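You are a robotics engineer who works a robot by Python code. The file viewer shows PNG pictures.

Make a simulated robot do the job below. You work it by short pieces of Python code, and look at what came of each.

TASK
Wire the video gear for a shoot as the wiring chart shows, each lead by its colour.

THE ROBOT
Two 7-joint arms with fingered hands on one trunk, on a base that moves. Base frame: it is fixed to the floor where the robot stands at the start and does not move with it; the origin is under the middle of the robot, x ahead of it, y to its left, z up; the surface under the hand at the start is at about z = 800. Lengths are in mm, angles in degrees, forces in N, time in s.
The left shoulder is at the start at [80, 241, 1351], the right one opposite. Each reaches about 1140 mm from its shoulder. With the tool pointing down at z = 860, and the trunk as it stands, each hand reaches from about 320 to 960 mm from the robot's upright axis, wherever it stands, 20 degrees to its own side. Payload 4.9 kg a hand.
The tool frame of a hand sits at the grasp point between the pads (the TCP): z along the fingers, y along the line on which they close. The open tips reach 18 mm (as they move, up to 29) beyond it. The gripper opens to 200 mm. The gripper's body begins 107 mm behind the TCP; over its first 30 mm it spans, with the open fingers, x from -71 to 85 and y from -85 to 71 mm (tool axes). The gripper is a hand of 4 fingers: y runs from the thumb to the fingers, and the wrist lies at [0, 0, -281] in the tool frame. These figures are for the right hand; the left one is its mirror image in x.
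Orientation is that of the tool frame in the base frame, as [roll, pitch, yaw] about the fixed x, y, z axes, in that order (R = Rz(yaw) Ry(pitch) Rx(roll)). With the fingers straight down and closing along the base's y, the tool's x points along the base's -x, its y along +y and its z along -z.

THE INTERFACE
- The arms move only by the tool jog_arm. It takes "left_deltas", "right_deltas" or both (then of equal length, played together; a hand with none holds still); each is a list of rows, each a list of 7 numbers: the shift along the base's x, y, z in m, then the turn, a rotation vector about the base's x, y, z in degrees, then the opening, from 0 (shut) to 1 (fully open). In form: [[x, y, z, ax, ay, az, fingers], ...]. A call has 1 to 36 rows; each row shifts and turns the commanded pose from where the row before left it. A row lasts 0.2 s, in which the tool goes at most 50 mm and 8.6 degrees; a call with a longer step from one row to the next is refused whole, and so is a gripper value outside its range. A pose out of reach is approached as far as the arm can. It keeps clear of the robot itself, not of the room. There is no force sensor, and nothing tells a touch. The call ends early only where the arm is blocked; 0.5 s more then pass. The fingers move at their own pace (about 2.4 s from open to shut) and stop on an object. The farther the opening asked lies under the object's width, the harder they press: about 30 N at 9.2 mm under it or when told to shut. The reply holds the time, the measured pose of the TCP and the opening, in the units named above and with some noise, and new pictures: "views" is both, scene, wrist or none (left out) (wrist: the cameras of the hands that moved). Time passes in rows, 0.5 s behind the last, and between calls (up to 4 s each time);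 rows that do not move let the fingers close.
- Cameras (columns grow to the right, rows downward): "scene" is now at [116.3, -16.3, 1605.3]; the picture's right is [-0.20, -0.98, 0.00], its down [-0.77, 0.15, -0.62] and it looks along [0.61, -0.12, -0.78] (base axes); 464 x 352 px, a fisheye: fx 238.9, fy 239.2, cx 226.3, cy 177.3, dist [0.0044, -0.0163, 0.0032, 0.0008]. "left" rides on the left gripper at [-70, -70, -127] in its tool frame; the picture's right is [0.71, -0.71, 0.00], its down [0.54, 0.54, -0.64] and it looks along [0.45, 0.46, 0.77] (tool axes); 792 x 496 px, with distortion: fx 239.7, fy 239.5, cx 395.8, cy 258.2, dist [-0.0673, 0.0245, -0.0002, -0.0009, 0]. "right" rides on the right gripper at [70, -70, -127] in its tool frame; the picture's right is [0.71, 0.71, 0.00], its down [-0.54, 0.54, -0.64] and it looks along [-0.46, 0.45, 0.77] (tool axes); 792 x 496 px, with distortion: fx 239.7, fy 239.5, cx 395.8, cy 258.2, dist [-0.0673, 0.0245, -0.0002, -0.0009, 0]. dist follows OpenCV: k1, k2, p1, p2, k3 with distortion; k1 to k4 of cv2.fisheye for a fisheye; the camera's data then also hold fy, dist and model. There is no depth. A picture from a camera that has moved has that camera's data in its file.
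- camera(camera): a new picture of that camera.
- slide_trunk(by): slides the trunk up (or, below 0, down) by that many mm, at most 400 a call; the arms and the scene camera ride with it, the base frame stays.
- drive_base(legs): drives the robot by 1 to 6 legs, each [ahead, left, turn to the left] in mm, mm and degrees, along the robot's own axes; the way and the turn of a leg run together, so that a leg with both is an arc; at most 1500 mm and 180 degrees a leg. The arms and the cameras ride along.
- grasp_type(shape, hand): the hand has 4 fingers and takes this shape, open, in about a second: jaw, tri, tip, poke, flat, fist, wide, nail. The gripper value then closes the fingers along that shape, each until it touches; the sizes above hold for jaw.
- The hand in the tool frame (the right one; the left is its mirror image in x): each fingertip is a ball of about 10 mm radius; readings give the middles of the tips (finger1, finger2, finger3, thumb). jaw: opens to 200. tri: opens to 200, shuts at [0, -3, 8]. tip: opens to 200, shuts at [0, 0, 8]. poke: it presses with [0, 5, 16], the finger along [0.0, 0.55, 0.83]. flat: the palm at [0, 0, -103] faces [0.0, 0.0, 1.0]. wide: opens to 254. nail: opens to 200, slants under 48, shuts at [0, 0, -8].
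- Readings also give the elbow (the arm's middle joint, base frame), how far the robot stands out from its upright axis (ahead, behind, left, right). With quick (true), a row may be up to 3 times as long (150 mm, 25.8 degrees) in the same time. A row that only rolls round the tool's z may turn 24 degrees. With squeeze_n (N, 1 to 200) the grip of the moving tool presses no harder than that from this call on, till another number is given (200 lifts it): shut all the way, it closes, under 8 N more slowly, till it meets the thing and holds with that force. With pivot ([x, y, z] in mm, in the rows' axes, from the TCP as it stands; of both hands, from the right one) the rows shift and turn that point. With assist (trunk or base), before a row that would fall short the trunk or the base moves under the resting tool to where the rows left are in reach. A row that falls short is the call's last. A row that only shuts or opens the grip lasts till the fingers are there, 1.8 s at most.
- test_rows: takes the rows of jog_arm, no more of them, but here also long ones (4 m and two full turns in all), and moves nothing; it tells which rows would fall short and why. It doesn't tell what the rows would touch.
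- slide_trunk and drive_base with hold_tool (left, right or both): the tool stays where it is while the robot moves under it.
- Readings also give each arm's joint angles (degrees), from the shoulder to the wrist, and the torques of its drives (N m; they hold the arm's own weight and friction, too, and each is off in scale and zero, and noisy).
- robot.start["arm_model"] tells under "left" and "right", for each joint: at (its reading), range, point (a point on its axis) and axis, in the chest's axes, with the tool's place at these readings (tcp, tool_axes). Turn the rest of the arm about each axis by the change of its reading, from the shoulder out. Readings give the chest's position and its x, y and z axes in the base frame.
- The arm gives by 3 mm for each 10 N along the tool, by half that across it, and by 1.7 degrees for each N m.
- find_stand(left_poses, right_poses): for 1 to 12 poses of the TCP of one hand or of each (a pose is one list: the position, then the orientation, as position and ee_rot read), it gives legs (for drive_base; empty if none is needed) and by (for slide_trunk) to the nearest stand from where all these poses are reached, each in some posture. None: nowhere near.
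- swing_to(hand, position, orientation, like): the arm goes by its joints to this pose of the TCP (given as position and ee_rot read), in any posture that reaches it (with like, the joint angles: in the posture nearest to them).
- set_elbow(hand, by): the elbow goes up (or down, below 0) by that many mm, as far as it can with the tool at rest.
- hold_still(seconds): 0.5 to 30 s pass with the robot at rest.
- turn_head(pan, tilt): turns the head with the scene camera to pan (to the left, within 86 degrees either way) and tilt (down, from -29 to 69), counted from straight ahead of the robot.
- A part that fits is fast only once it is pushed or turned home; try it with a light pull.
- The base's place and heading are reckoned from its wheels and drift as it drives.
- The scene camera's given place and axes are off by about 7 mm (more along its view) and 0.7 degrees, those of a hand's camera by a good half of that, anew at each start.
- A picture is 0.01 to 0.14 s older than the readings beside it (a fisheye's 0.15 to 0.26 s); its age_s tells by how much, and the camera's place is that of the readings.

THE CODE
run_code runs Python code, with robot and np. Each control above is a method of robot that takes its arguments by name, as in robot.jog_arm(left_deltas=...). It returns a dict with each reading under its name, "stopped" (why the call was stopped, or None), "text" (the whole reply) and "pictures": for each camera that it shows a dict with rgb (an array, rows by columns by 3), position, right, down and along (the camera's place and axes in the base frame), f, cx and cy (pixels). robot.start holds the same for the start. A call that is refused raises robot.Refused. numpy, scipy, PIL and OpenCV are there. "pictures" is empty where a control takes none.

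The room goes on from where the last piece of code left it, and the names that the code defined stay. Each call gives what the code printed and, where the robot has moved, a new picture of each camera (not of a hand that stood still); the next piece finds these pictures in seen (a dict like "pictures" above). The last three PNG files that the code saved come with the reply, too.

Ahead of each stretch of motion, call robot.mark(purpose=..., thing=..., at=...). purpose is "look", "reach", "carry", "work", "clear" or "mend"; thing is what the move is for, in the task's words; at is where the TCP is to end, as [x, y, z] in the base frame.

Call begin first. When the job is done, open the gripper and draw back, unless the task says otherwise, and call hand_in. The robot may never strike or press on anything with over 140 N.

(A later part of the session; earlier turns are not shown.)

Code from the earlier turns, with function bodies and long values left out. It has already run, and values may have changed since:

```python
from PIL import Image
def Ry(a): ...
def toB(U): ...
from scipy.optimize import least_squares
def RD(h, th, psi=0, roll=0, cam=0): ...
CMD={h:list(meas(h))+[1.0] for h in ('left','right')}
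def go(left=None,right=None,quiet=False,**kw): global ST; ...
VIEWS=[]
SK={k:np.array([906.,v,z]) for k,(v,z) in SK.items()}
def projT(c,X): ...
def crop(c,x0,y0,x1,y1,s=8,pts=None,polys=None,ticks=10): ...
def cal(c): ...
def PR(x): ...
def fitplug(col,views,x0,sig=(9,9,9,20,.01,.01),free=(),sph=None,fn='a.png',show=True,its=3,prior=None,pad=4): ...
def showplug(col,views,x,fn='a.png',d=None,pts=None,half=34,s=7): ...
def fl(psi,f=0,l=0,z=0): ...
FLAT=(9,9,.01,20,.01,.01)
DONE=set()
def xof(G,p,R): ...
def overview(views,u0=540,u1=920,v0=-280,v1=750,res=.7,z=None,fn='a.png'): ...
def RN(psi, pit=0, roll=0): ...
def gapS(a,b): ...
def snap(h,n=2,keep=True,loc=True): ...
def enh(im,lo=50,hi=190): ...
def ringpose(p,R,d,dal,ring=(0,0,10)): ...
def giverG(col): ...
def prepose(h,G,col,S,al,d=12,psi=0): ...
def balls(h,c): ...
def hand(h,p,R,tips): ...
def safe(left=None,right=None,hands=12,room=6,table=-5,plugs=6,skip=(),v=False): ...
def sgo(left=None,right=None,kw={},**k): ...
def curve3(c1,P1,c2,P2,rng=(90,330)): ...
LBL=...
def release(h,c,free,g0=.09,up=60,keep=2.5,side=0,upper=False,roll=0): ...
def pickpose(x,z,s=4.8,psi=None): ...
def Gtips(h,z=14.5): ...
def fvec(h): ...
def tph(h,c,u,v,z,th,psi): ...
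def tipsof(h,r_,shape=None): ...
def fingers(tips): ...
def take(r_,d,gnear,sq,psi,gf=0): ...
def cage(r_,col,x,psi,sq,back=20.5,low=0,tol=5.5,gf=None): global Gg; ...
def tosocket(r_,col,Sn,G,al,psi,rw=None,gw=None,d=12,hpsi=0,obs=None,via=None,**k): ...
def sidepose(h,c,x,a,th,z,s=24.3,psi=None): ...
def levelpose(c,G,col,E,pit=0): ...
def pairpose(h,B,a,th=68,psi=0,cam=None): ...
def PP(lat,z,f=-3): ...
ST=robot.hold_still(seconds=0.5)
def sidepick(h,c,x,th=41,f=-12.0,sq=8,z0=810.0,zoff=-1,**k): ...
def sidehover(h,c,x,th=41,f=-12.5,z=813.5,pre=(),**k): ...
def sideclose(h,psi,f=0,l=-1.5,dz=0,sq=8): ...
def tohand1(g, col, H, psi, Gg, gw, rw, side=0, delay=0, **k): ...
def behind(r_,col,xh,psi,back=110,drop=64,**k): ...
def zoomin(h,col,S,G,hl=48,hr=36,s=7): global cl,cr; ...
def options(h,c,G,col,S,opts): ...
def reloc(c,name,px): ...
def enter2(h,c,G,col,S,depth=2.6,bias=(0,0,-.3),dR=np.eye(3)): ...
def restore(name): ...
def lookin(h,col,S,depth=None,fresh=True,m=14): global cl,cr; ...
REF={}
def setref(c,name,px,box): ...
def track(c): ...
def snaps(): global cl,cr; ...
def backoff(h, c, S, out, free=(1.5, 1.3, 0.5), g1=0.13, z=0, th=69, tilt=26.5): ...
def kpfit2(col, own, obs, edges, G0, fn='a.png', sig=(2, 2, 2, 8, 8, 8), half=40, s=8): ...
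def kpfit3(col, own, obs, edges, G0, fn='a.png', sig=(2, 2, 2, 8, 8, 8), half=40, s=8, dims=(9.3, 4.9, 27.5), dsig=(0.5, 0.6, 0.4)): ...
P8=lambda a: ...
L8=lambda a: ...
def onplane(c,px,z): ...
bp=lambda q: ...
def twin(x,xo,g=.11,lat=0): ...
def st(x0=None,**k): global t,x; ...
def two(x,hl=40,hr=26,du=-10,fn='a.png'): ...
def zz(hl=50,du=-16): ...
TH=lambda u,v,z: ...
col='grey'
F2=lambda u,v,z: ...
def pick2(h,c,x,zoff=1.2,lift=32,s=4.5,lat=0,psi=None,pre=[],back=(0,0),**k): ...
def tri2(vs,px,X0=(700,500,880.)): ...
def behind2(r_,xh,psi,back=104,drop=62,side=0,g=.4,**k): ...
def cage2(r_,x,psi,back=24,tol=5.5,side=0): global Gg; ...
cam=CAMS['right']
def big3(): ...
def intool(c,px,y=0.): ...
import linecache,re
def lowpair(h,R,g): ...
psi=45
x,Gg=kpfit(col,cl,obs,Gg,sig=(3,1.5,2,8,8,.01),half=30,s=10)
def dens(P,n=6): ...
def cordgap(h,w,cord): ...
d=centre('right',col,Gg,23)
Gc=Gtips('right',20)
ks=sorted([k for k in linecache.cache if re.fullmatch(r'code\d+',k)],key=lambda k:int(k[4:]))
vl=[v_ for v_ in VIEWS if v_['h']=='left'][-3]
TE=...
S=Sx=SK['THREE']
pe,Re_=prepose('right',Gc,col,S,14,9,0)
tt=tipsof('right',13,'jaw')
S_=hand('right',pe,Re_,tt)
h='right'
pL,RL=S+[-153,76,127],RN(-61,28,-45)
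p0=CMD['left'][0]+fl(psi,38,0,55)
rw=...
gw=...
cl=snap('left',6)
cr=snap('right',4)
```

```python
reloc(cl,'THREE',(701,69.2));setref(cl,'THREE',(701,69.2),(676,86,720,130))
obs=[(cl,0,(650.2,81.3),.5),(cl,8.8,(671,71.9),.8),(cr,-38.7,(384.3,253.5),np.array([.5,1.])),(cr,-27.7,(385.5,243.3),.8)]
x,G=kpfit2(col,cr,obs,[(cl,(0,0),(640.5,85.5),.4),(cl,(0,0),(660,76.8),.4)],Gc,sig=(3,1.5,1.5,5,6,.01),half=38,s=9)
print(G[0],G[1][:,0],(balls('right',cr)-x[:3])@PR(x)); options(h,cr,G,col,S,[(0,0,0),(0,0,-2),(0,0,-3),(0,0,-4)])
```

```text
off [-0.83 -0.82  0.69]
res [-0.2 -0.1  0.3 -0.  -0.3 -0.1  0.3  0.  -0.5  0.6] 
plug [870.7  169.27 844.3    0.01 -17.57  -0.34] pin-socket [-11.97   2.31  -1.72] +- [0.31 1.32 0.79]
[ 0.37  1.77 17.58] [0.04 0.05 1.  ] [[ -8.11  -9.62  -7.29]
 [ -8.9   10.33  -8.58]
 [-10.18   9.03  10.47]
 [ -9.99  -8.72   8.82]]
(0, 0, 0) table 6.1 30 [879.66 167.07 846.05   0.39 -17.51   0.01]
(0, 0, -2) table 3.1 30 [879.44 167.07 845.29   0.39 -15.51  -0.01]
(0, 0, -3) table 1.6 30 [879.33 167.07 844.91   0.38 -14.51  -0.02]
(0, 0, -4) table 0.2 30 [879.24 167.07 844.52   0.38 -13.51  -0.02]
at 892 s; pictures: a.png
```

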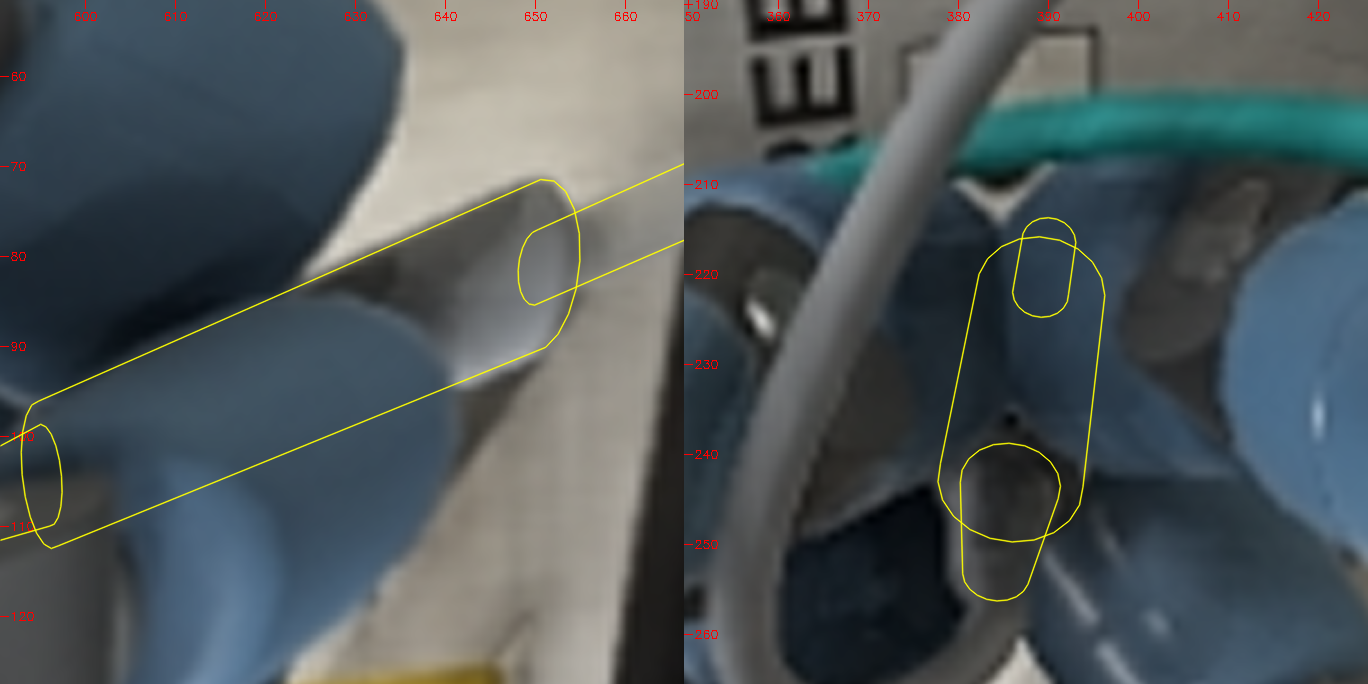

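```python
robot.mark(purpose='work',thing='grey plug into '+LBL['THREE'],at=toB(CMD[h][0]+[21,-1,-4]).tolist())
enter2(h,cr,G,col,S,depth=2.8,bias=(0,0,-.1),dR=Ry(-3));st()
```

```text
right off [1.27 1.49 0.37] [-0.11  0.04 -0.03] 1 sockets
before entry [-0.36 -0.72  0.46]
left off [-0.79 -1.24  0.65] [ 0.2   0.27 -0.33] 1 sockets
right off [0.06 1.58 1.2 ] [-0.08 -0.   -0.16] 2 sockets
shift [ 0.19 -0.05] off [-0.92 -0.77  0.72]
pin [1.6 0.3 0.3] ring [-28.5   0.1   8.4] tilt 11.0 F [-5.9 -2.4  0.9] r [11.8 13.9 12.3 11.1] table 0.1
at 894 s; pictures: scene, right, a.png
```

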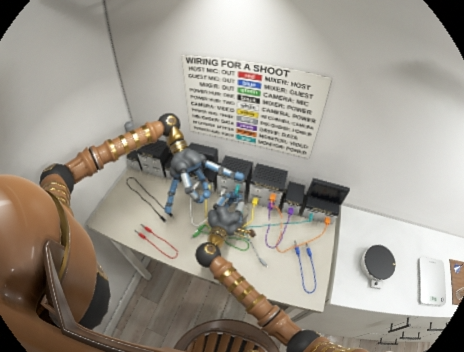

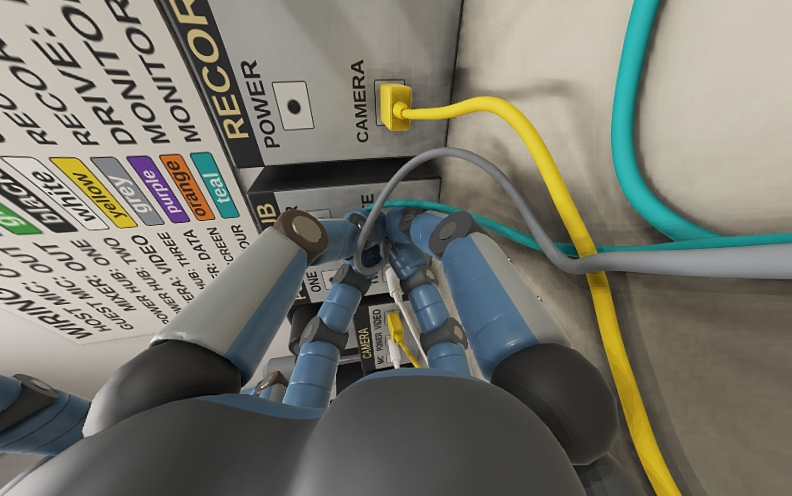

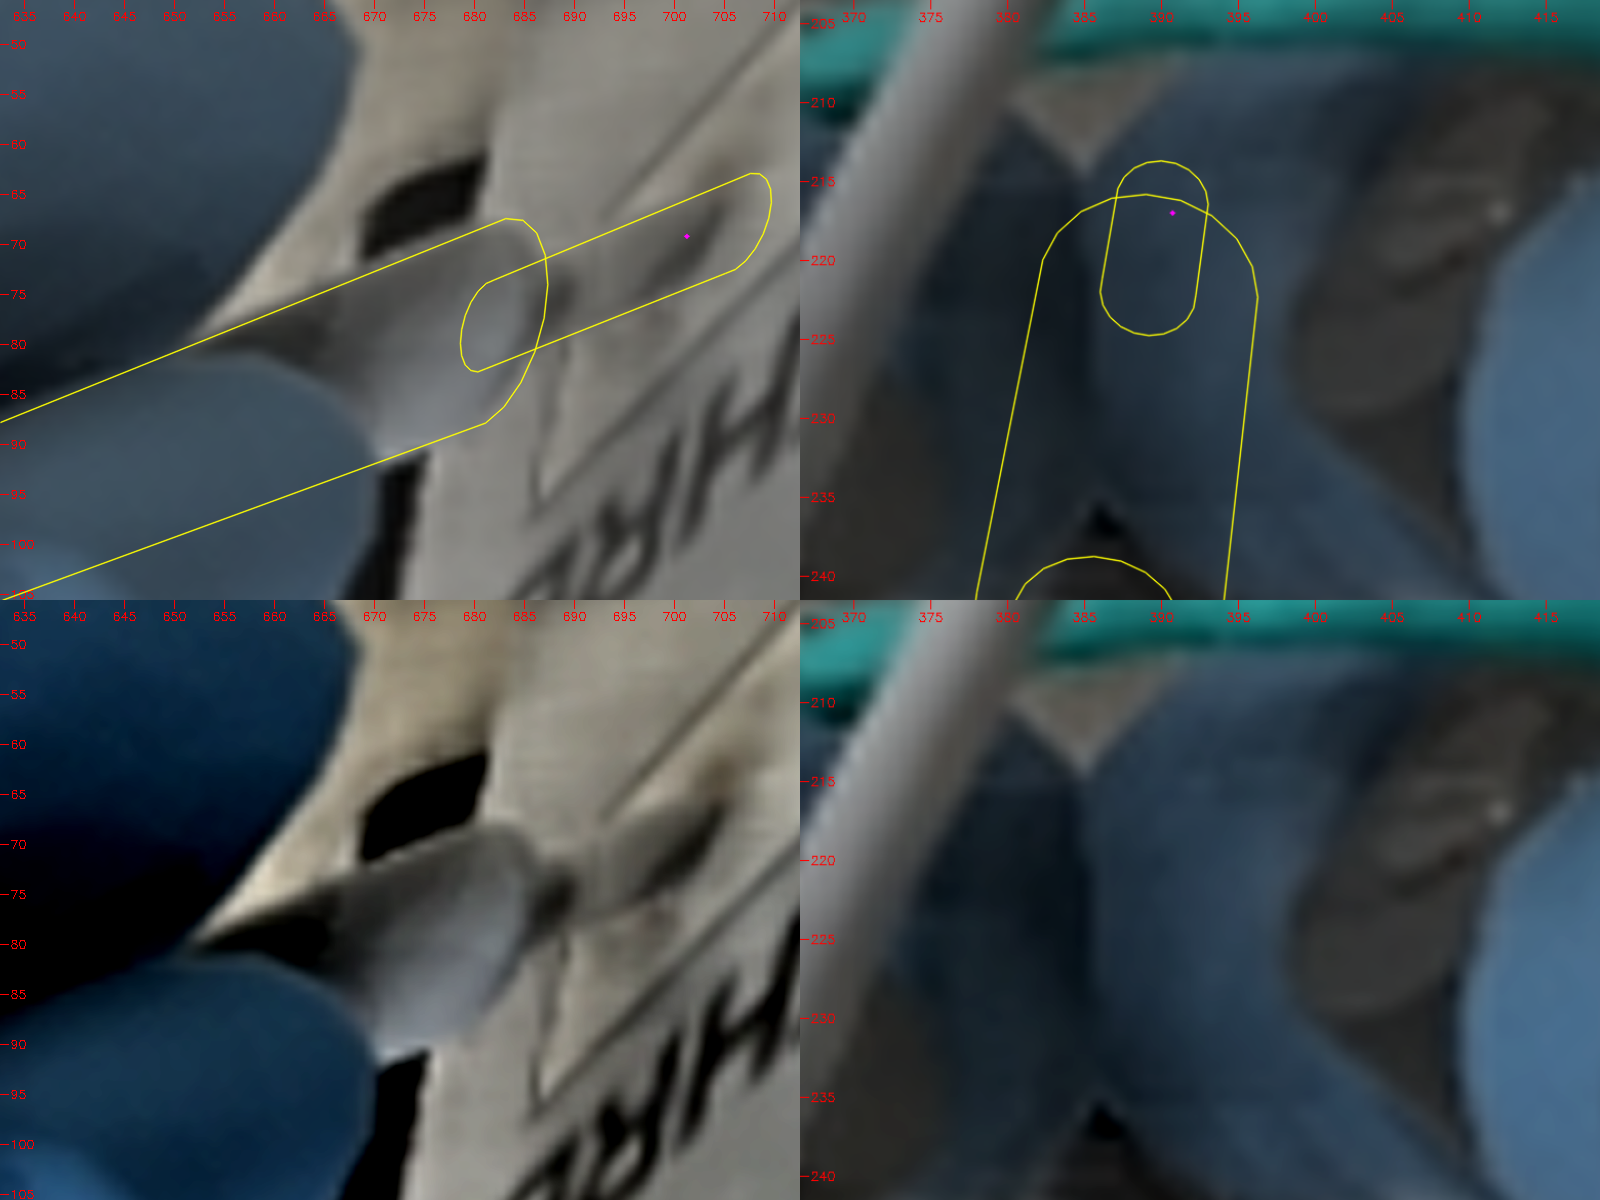

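```python
p,R,_=CMD[h];rg=(0,0,9.7)
w=[(*ringpose(p,R,[1.7,-.5,-1.2],3,rg),None,3,3),(*ringpose(p,R,[3.0,-1.4,-8.6],11.5,rg),None,2.6,3)]
sgo(right=w,table=-5,room=0,plugs=-3,kw=dict(quiet=True));st(np.r_[S-[13.85+7,0,0],0,0,0])
```

```text
{'r:table': (0.5, 0, 12), 'r:hub': (12.0, 3, 36), 'r:plugs': (13.8, 0, 41)} 4 rows
left off [-1.15 -1.22  0.63] [ 0.2   0.27 -0.32] 1 sockets
right off [-1.79  2.56  4.81] [-0.43 -0.9   0.28] 3 sockets
shift [ 1.28 -0.37] off [-1.41 -0.48  0.87]
pin [ 0.7  0.  -9.8] ring [-28.   -0.1   3.6] tilt 21.6 F [-13.8  -4.2  10.5] r [11.8 14.9 12.3  9.8] table 6.6
at 896 s; pictures: scene, right, a.png
```

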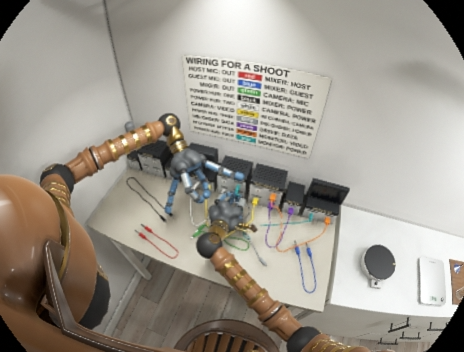

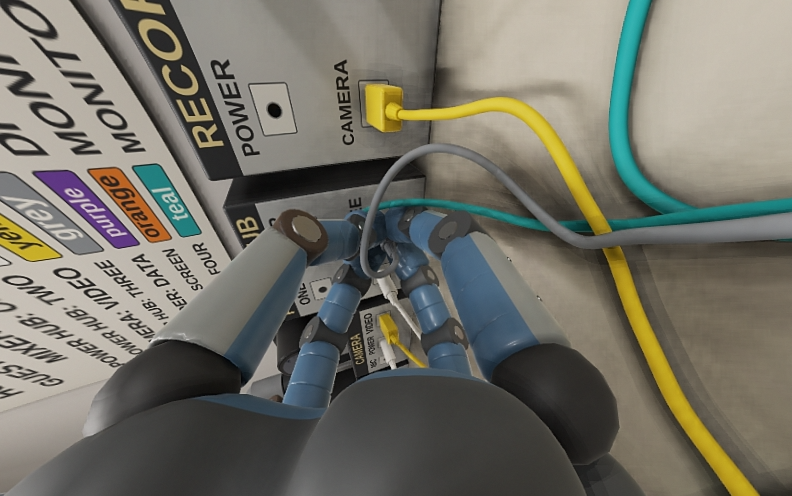

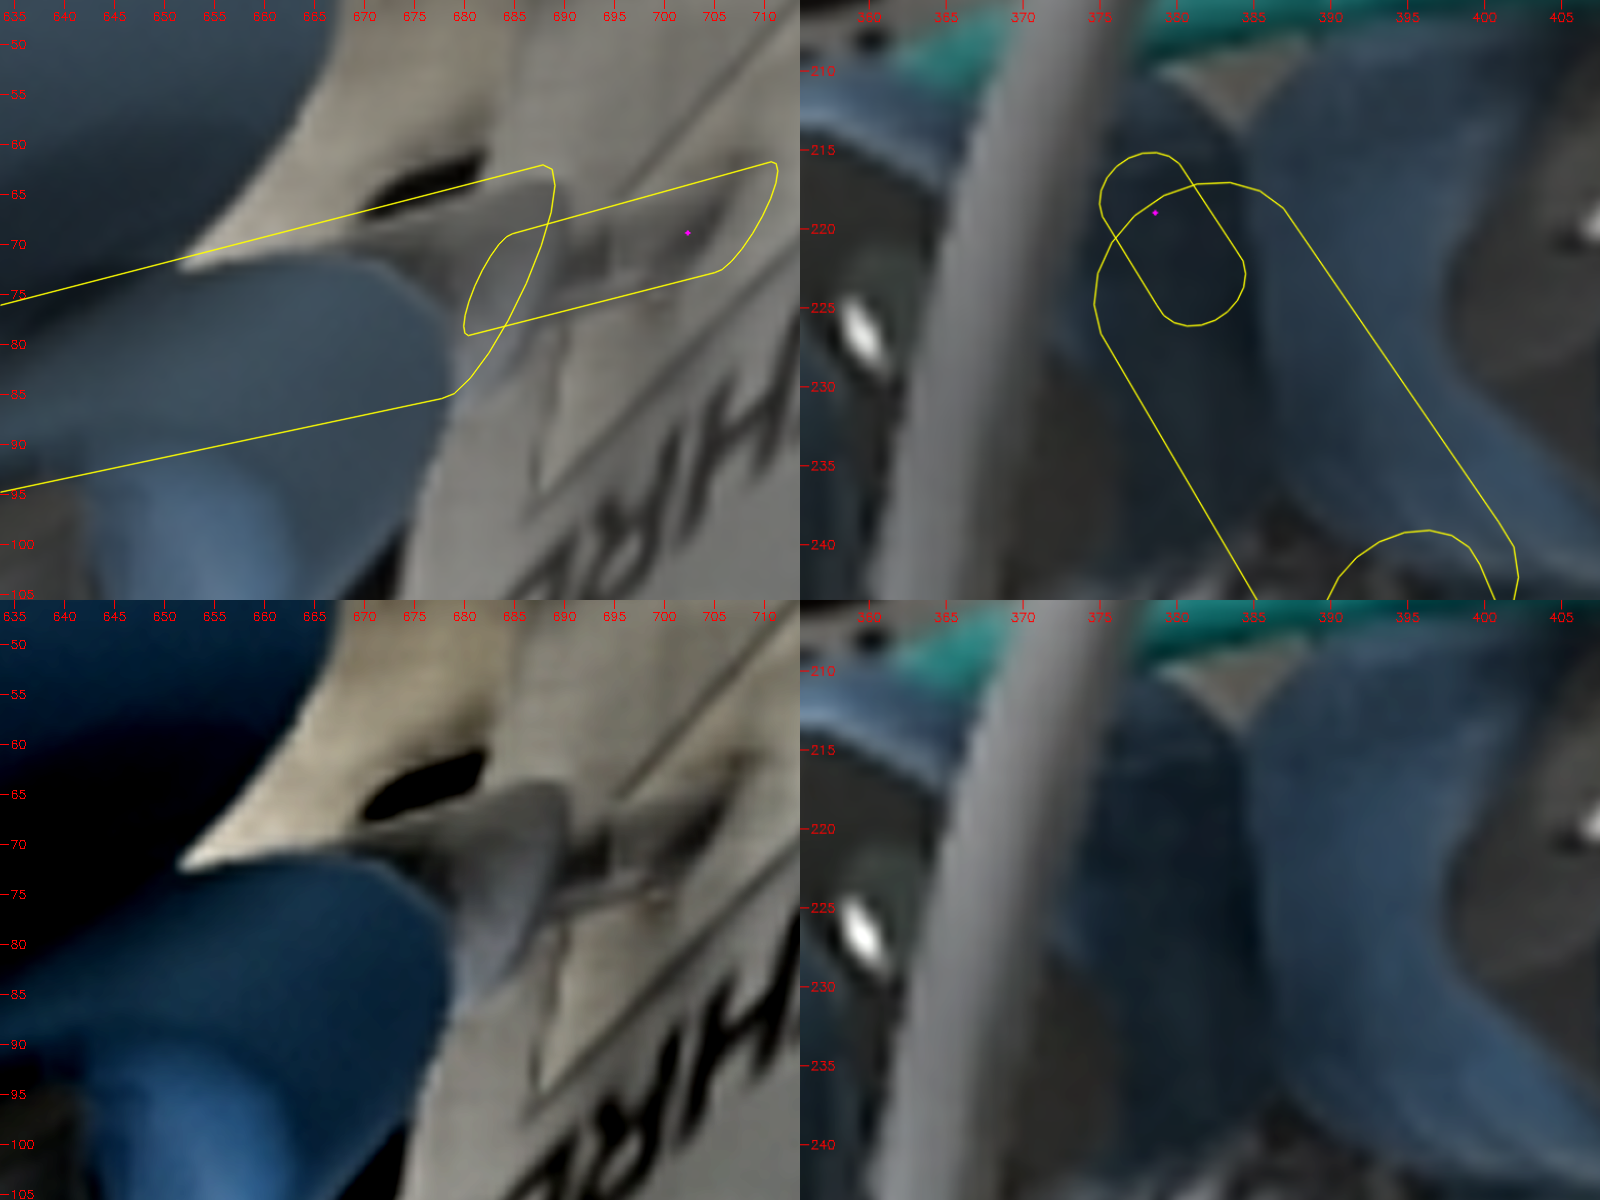

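```python
p,R,_=CMD[h]
go(right=[(p+[2,-.7,-2.2],R,None,1.7),(p+[9.5,-2.6,-3.0],R,None,1.8)],quiet=True);st(np.r_[S-[13.85,0,0],0,0,0])
```

```text
left off [-1.78 -0.92  0.84] [ 0.22  0.19 -0.27] 1 sockets
right off [-3.97  4.03  4.87] [-0.39 -0.46  0.24] 2 sockets
shift [ 1.69 -0.67] off [-1.89 -0.26  1.07]
pin [  7.9  -1.1 -13.1] ring [-20.8  -0.9   0.5] tilt 22.0 F [-19.3  -2.8  13.4] r [11.8 16.4 12.6  9.6] table 4.2
at 897 s; pictures: scene, right, a.png
```

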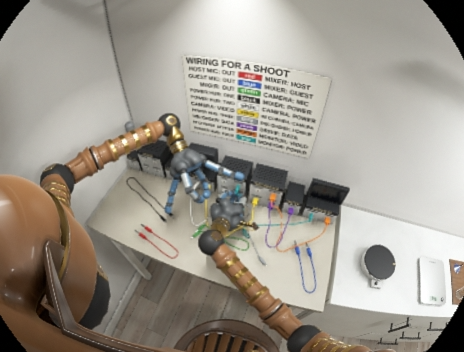

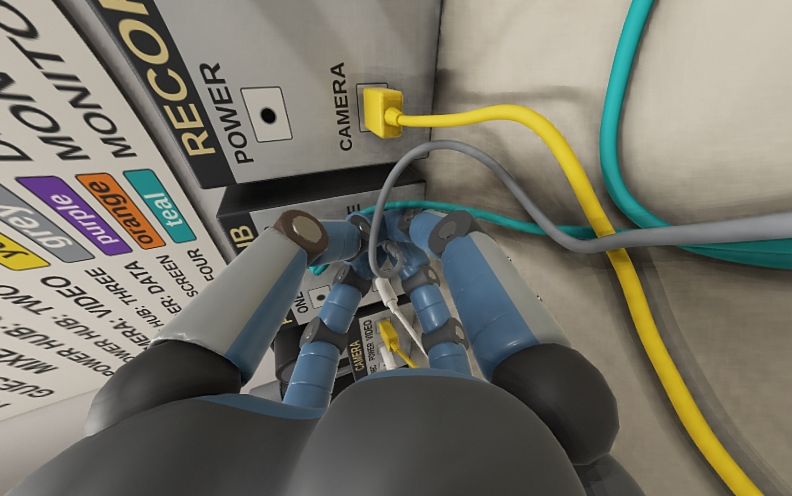

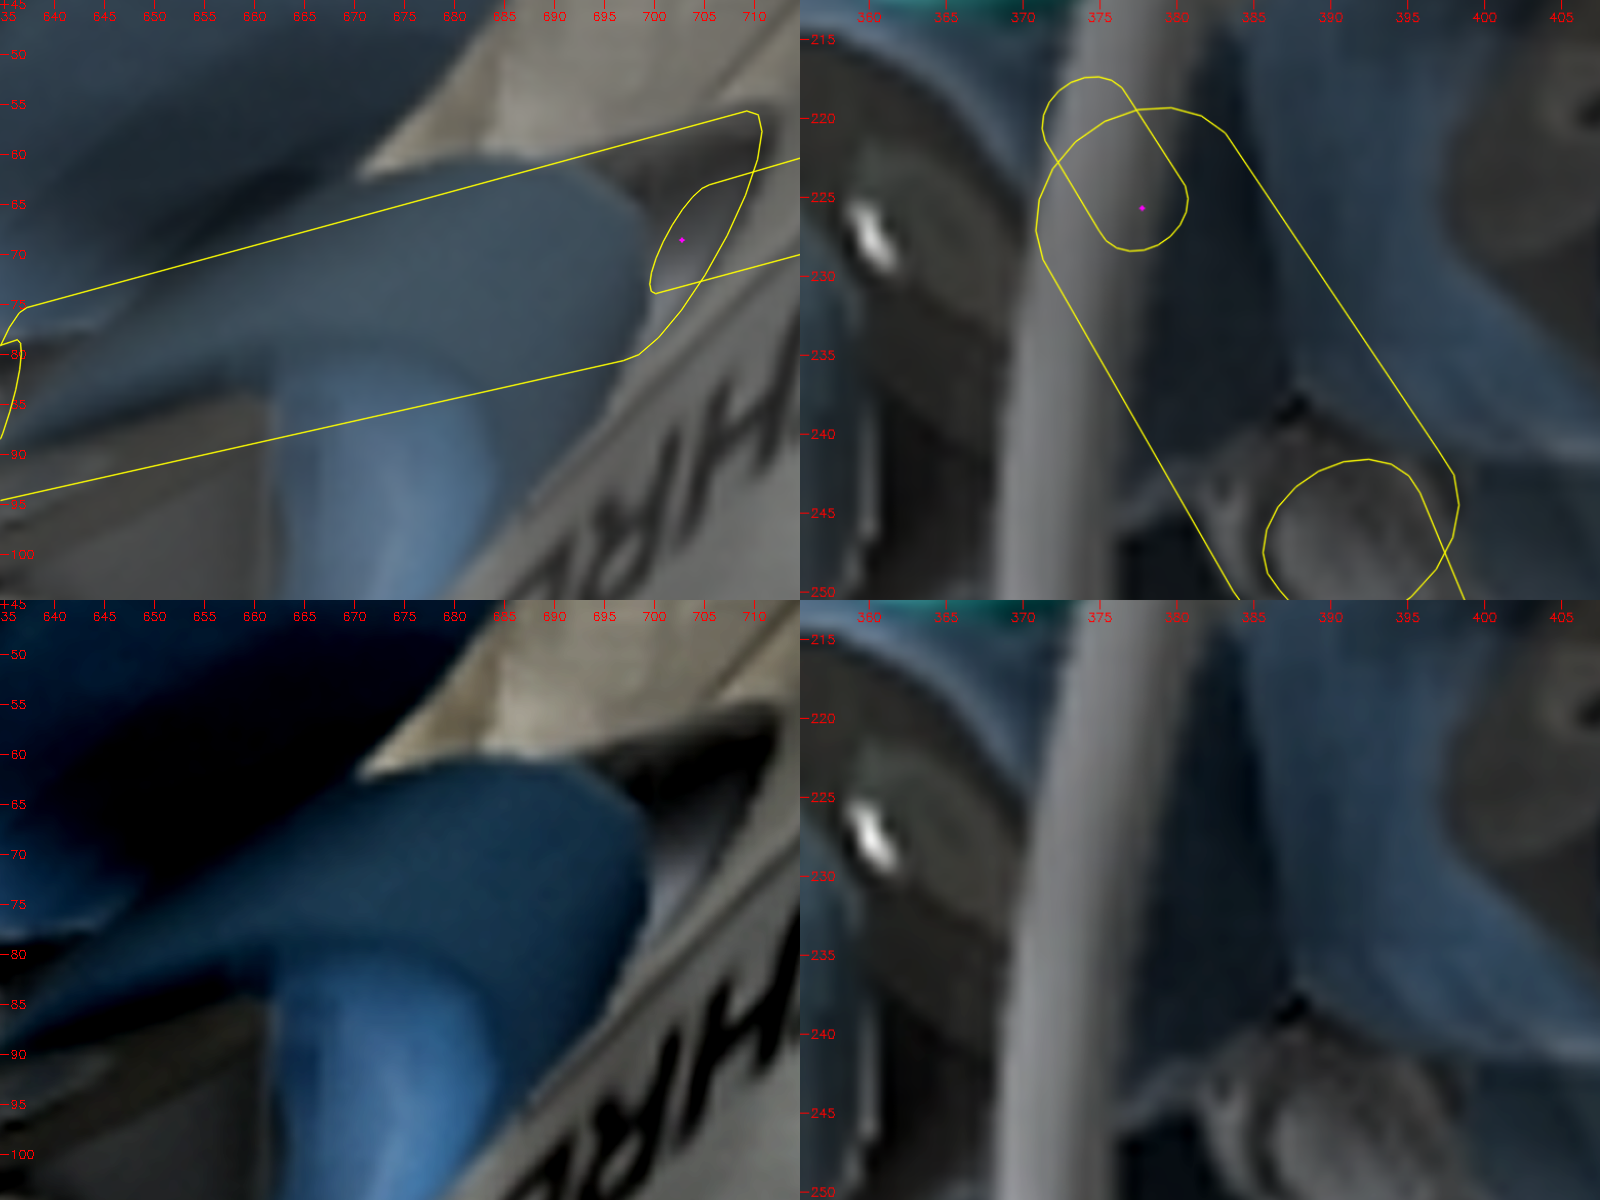

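```python
pl0=CMD['left'][0]
p,R,_=CMD[h];w=release(h,cr,(1.5,.6,.6),g0=.09,keep=.8)[:5];p0,R0=w[2][0],w[2][1]
w=[(p+[1,-.3,0],R,0,2)]+w+[(*ringpose(p0,R0,[-52,3,8],7),.16,14,5),(*ringpose(p0,R0,[-78,8,42],6),.2,20,5),((770,150,950),RD('right',66,0,0,90),.24,28)]
wl=[(pl0+[-6,45,38],RN(-57,25,-42),None,16),((735,345,1050),RN(-62,14,-24),None,24)]
robot.mark(purpose='clear',thing='grey plug, seated',at=toB(w[-1][0]).tolist())
sgo(left=wl,right=w,table=-5,room=0,plugs=-3,hands=6,kw=dict(quiet=True));DONE.add('THREE');EXCL=set();REF.clear();cl=snap('left');cr=snap('right');cs=snap('scene')
Image.fromarray(cr['rgb'][60:360,300:792]).resize((1476,900),Image.LANCZOS).save('a.png')
overview([cl,cr],u0=560,u1=920,v0=-140,v1=340,res=.4,fn='b.png');
```

```text
{'r:table': (0.0, 0, 30), 'r:hub': (2.3, 0, 36), 'r:rec': (13.7, 0, 59), 'r:plugs': (13.1, 0, 45)} 15 rows
left off [-0.25  0.1   2.6 ] [ 0.14  0.33 -0.41] 1 sockets
right off [1.6  0.61 2.66] [-0.26  0.05  0.05] 3 sockets
at 901 s; pictures: scene, right, left, a.png, b.png
```

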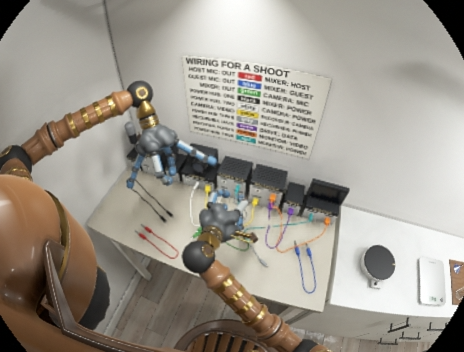

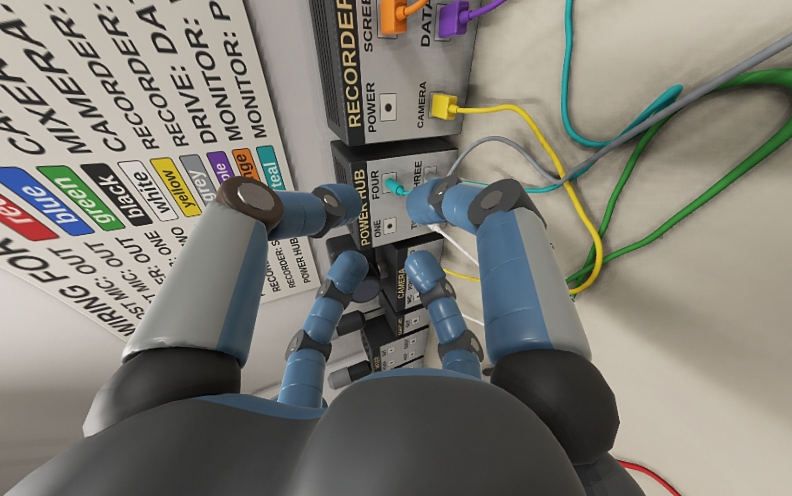

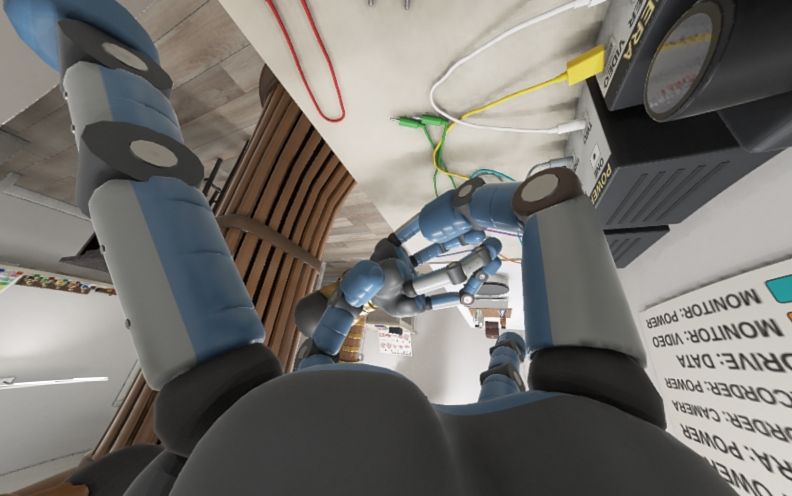

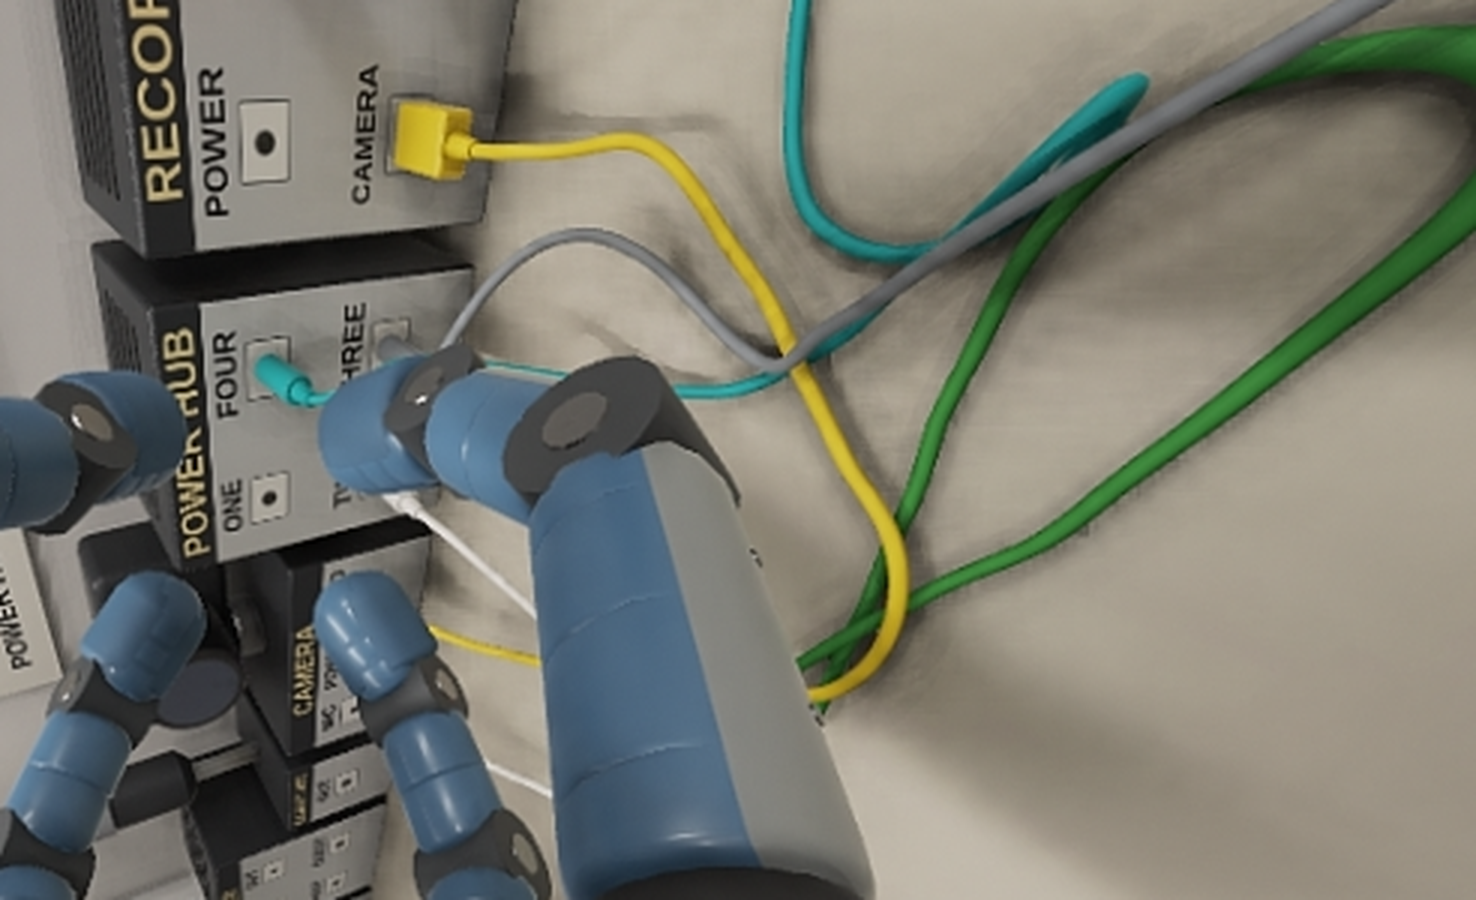

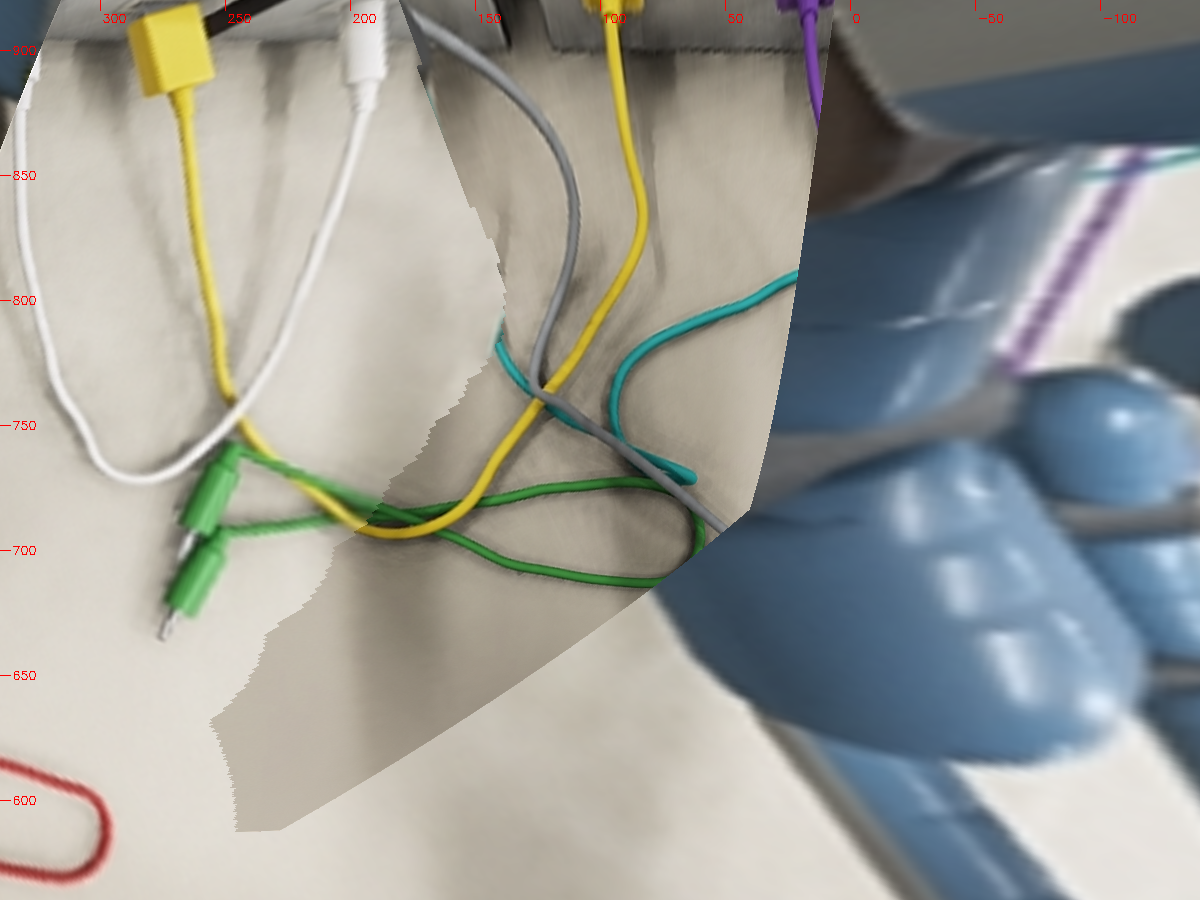

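```python
def ons(px,z=807): return least_squares(lambda y:projT(cs,np.r_[y,z])[0]-px,[700,50]).x
Image.fromarray(enh(crop(cs,235,235,295,285,16,ticks=5),60,220)).save('a.png')
print(ons((263.5,263)),ons((259.5,258)),ons((266,266)))
xb=np.array([*ons((263.5,263))+[-4,-4],807.2,-125,0,0]);ph,Rk=pickpose(xb,840)
wr=[((790,60,990),RD('right',67,2,0,90),.4,32),((795,-90,1005),RD('right',68,8,0,90),.4,38),((790,-230,1000),RD('right',70,16,0,90),.4,34)]
wl=[(None,None,None)]*3+[((700,250,1050),RN(-90,5,-10),.2,26),((660,90,980),RN(-118),.11,34),(ph+[0,6,45],RN(-124),.11,30),(ph,Rk,.11,16)]
safe(left=wl,right=wr,v=True)
```

```text
[667.85 -12.46] [682.47   6.63] [659.25 -24.13]
{} 21 rows
left [  21.   84. -121.  110.   70.  -94. -122.    0.] [  77.   86.  -90.  136.  111.  -66. -109.    0.]
right [ -23.  -22.  -39.  116.  -52.  -80. -161.    0.] [  8.   4.   2. 143.  29. -52. -83.   0.]
at 901 s; pictures: scene, a.png
```

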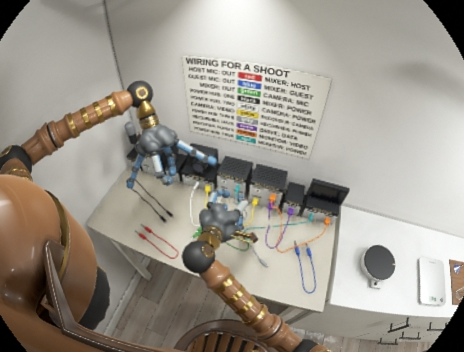

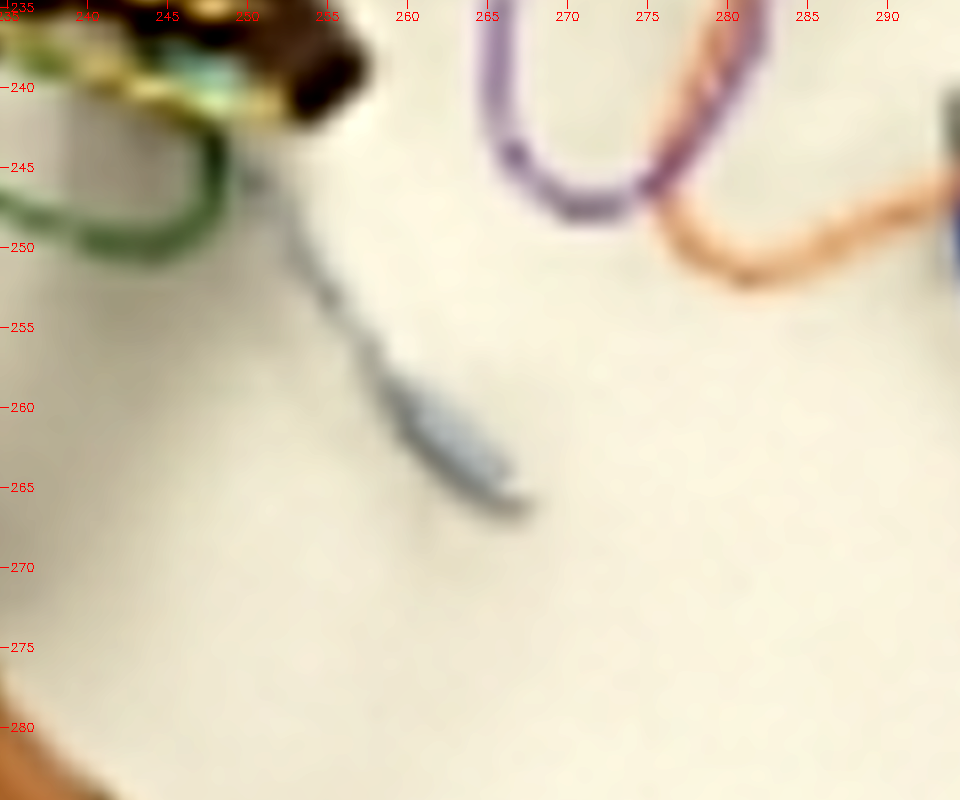

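```python
robot.mark(purpose='reach',thing='second grey plug',at=toB(pickpose(xb,801.7)[0]).tolist())
go(left=wl,right=wr);cl=snap('left',3);cr=snap('right')
xb=fitplug(col,[cl],xb,sig=FLAT,fn='a.png');print(xb)
x2=fitplug(col,[cl,cr],xb,sig=(9,9,3,20,8,.01),fn='b.png');print(x2)
```

```text
left pos [658.8  -26.08 840.1 ] err [ 0.14 -2.21  0.1 ] rot [0.34 0.13 0.1 ] gap 21.6 q [  27.4   74.1 -112.6  122.1   64.3  -80.7 -114.3] el [ 691.34  376.   1209.  ]
right pos [ 792.21 -225.82 1003.9 ] err [2.21 4.18 3.9 ] rot [-0.04 -0.02 -0.24] gap 78.4 q [  -8.7  -22.5   12.4  143.7   24.5  -53.6 -152.1] el [ 162.87 -290.84  920.1 ]
no sockets
left off [-0.25 -2.05  0.64] [0.36 0.12 0.09] 0 sockets
no sockets
right off [2.02 4.13 2.96] [-0.   -0.01 -0.22] 0 sockets
[ 662.09   -9.21  807.2  -120.73   -0.      0.  ]
[ 661.79   -9.41  806.87 -125.13   -8.96    0.  ]
at 906 s; pictures: scene, right, left, a.png, b.png
```

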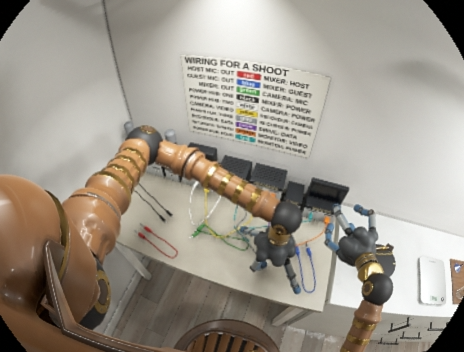

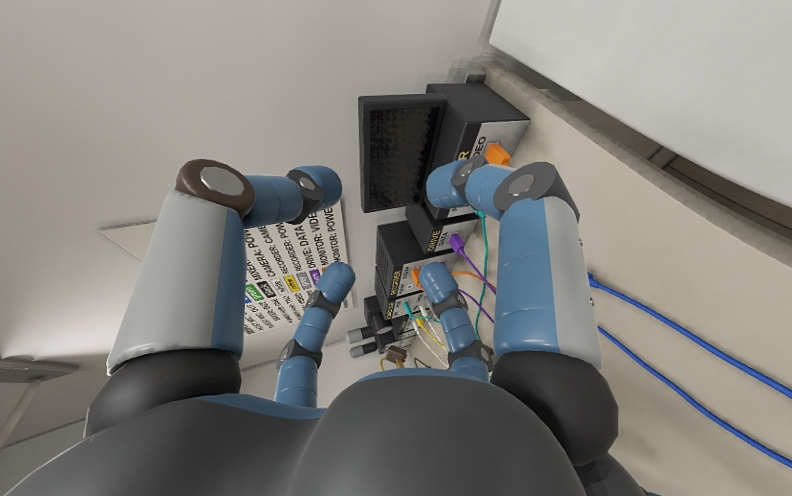

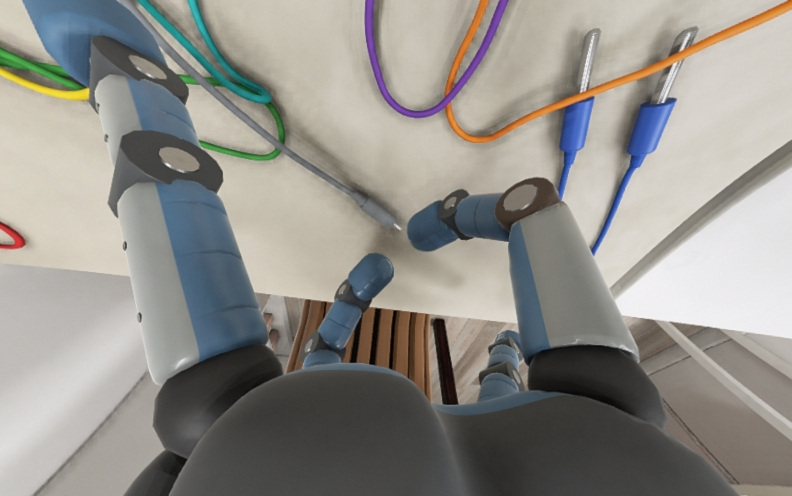

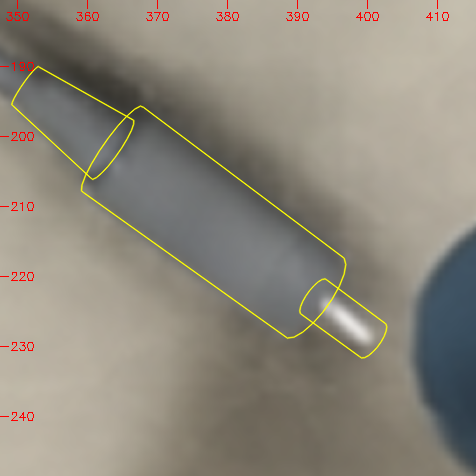

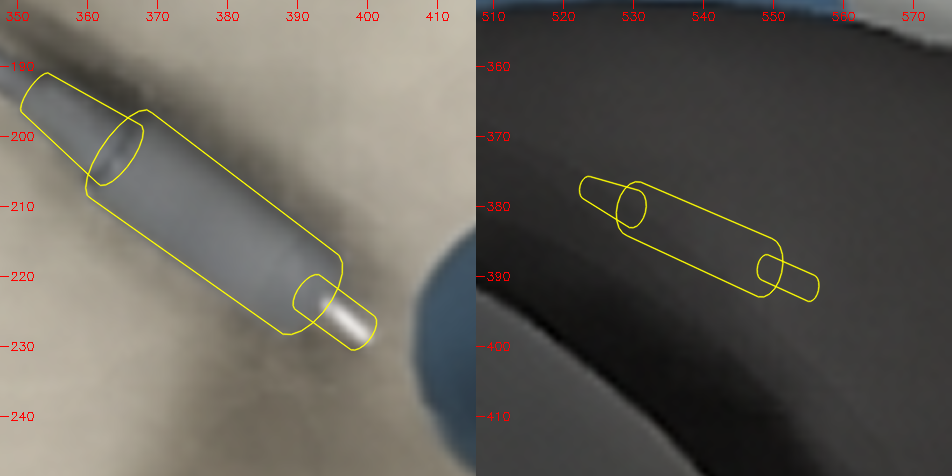

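```python
xb[3]=-122
gp=pick2('left',cl,xb,s=5.3,psi=-113,back=(6,9))
cl=snap('left');Gg=giverG(col);showplug(col,[cl],xof(Gg,*cl['tcp']),fn='b.png',half=45,s=10)
```

```text
{'l:table': (-3.2, 4, 18)} 5 rows
gap 6.6 [[-128.2, -0.2, 0.1], [-0.1, 13.3, -7.8], [128.1, 0.3, 0.3], [-0.1, -11.9, -8.4]]
no sockets
left off [ 1.19 -2.21  1.38] [ 0.39  0.22 -0.25] 0 sockets
at 910 s; pictures: scene, left, b.png
```

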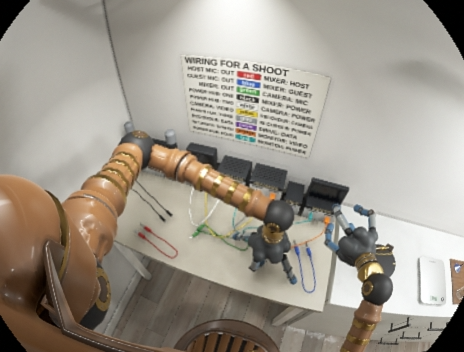

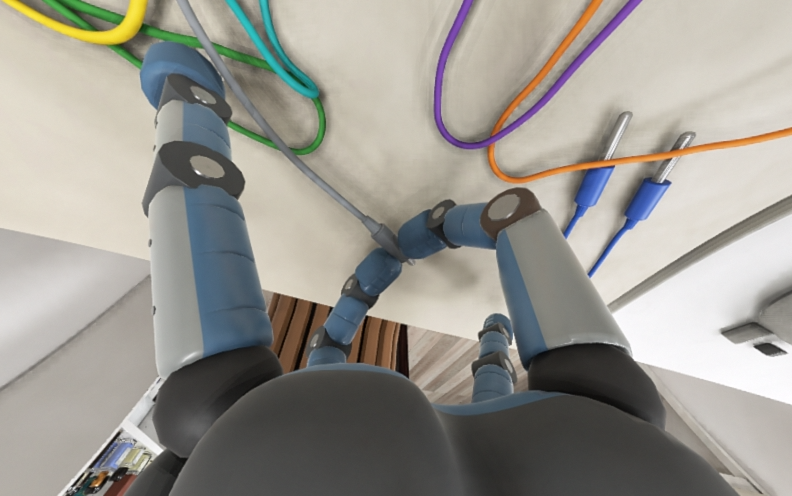

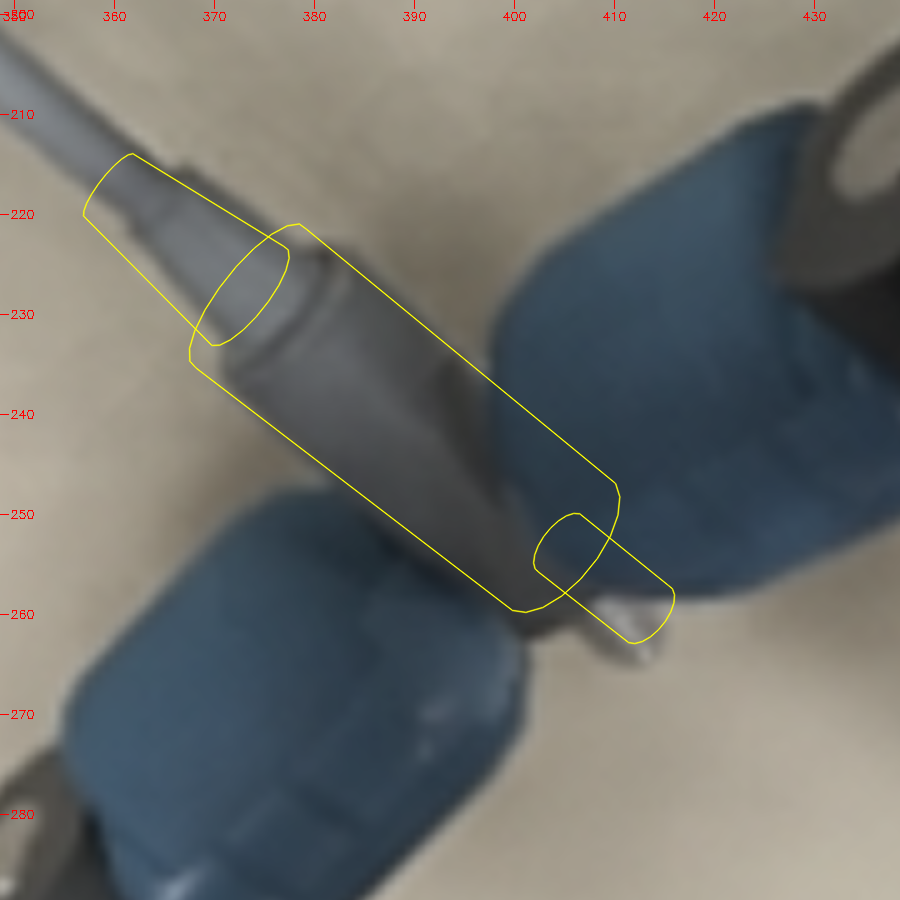

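```python
Gg=(np.array([-6.8,.3,-2.8]),np.diag([1.,-1,-1]));H=np.array([776,105,1012.]);psi=3;p=CMD['left'][0]
gw=[(p+[14,14,50],RN(-104),0,16,5),((715,30,955),RN(-68,-3),0,22,7),((760,70,1020),RN(-28,-8),0,22,7)]
rw=[((745,-110,975),RD('right',73,8,0,cam),.4,30,5)]
xh=tohand1('left',col,H,psi,Gg,gw,rw,side=70,delay=10,hands=10);print(xh)
showplug(col,[cl,cr],xh,'a.png',half=36,s=9)
Image.fromarray(enh(crop(cal(cl),280,90,480,300,6),10,230)).save('b.png')
Image.fromarray(enh(crop(cal(cr),280,180,560,340,5),10,200)).save('c.png')
```

```text
{'b:hands': (18.0, 21, 0, 45)} 22 rows
left off [ 2.37 -0.94  1.34] [-0.11  0.17 -0.  ] 3 sockets
right off [ 2.18 -0.49 -0.41] [-0.08  0.02  0.19] 3 sockets
6.0
[ 778.38  104.07 1013.35    2.97  -15.18   -0.1 ]
at 917 s; pictures: scene, right, left, a.png, b.png, c.png
```

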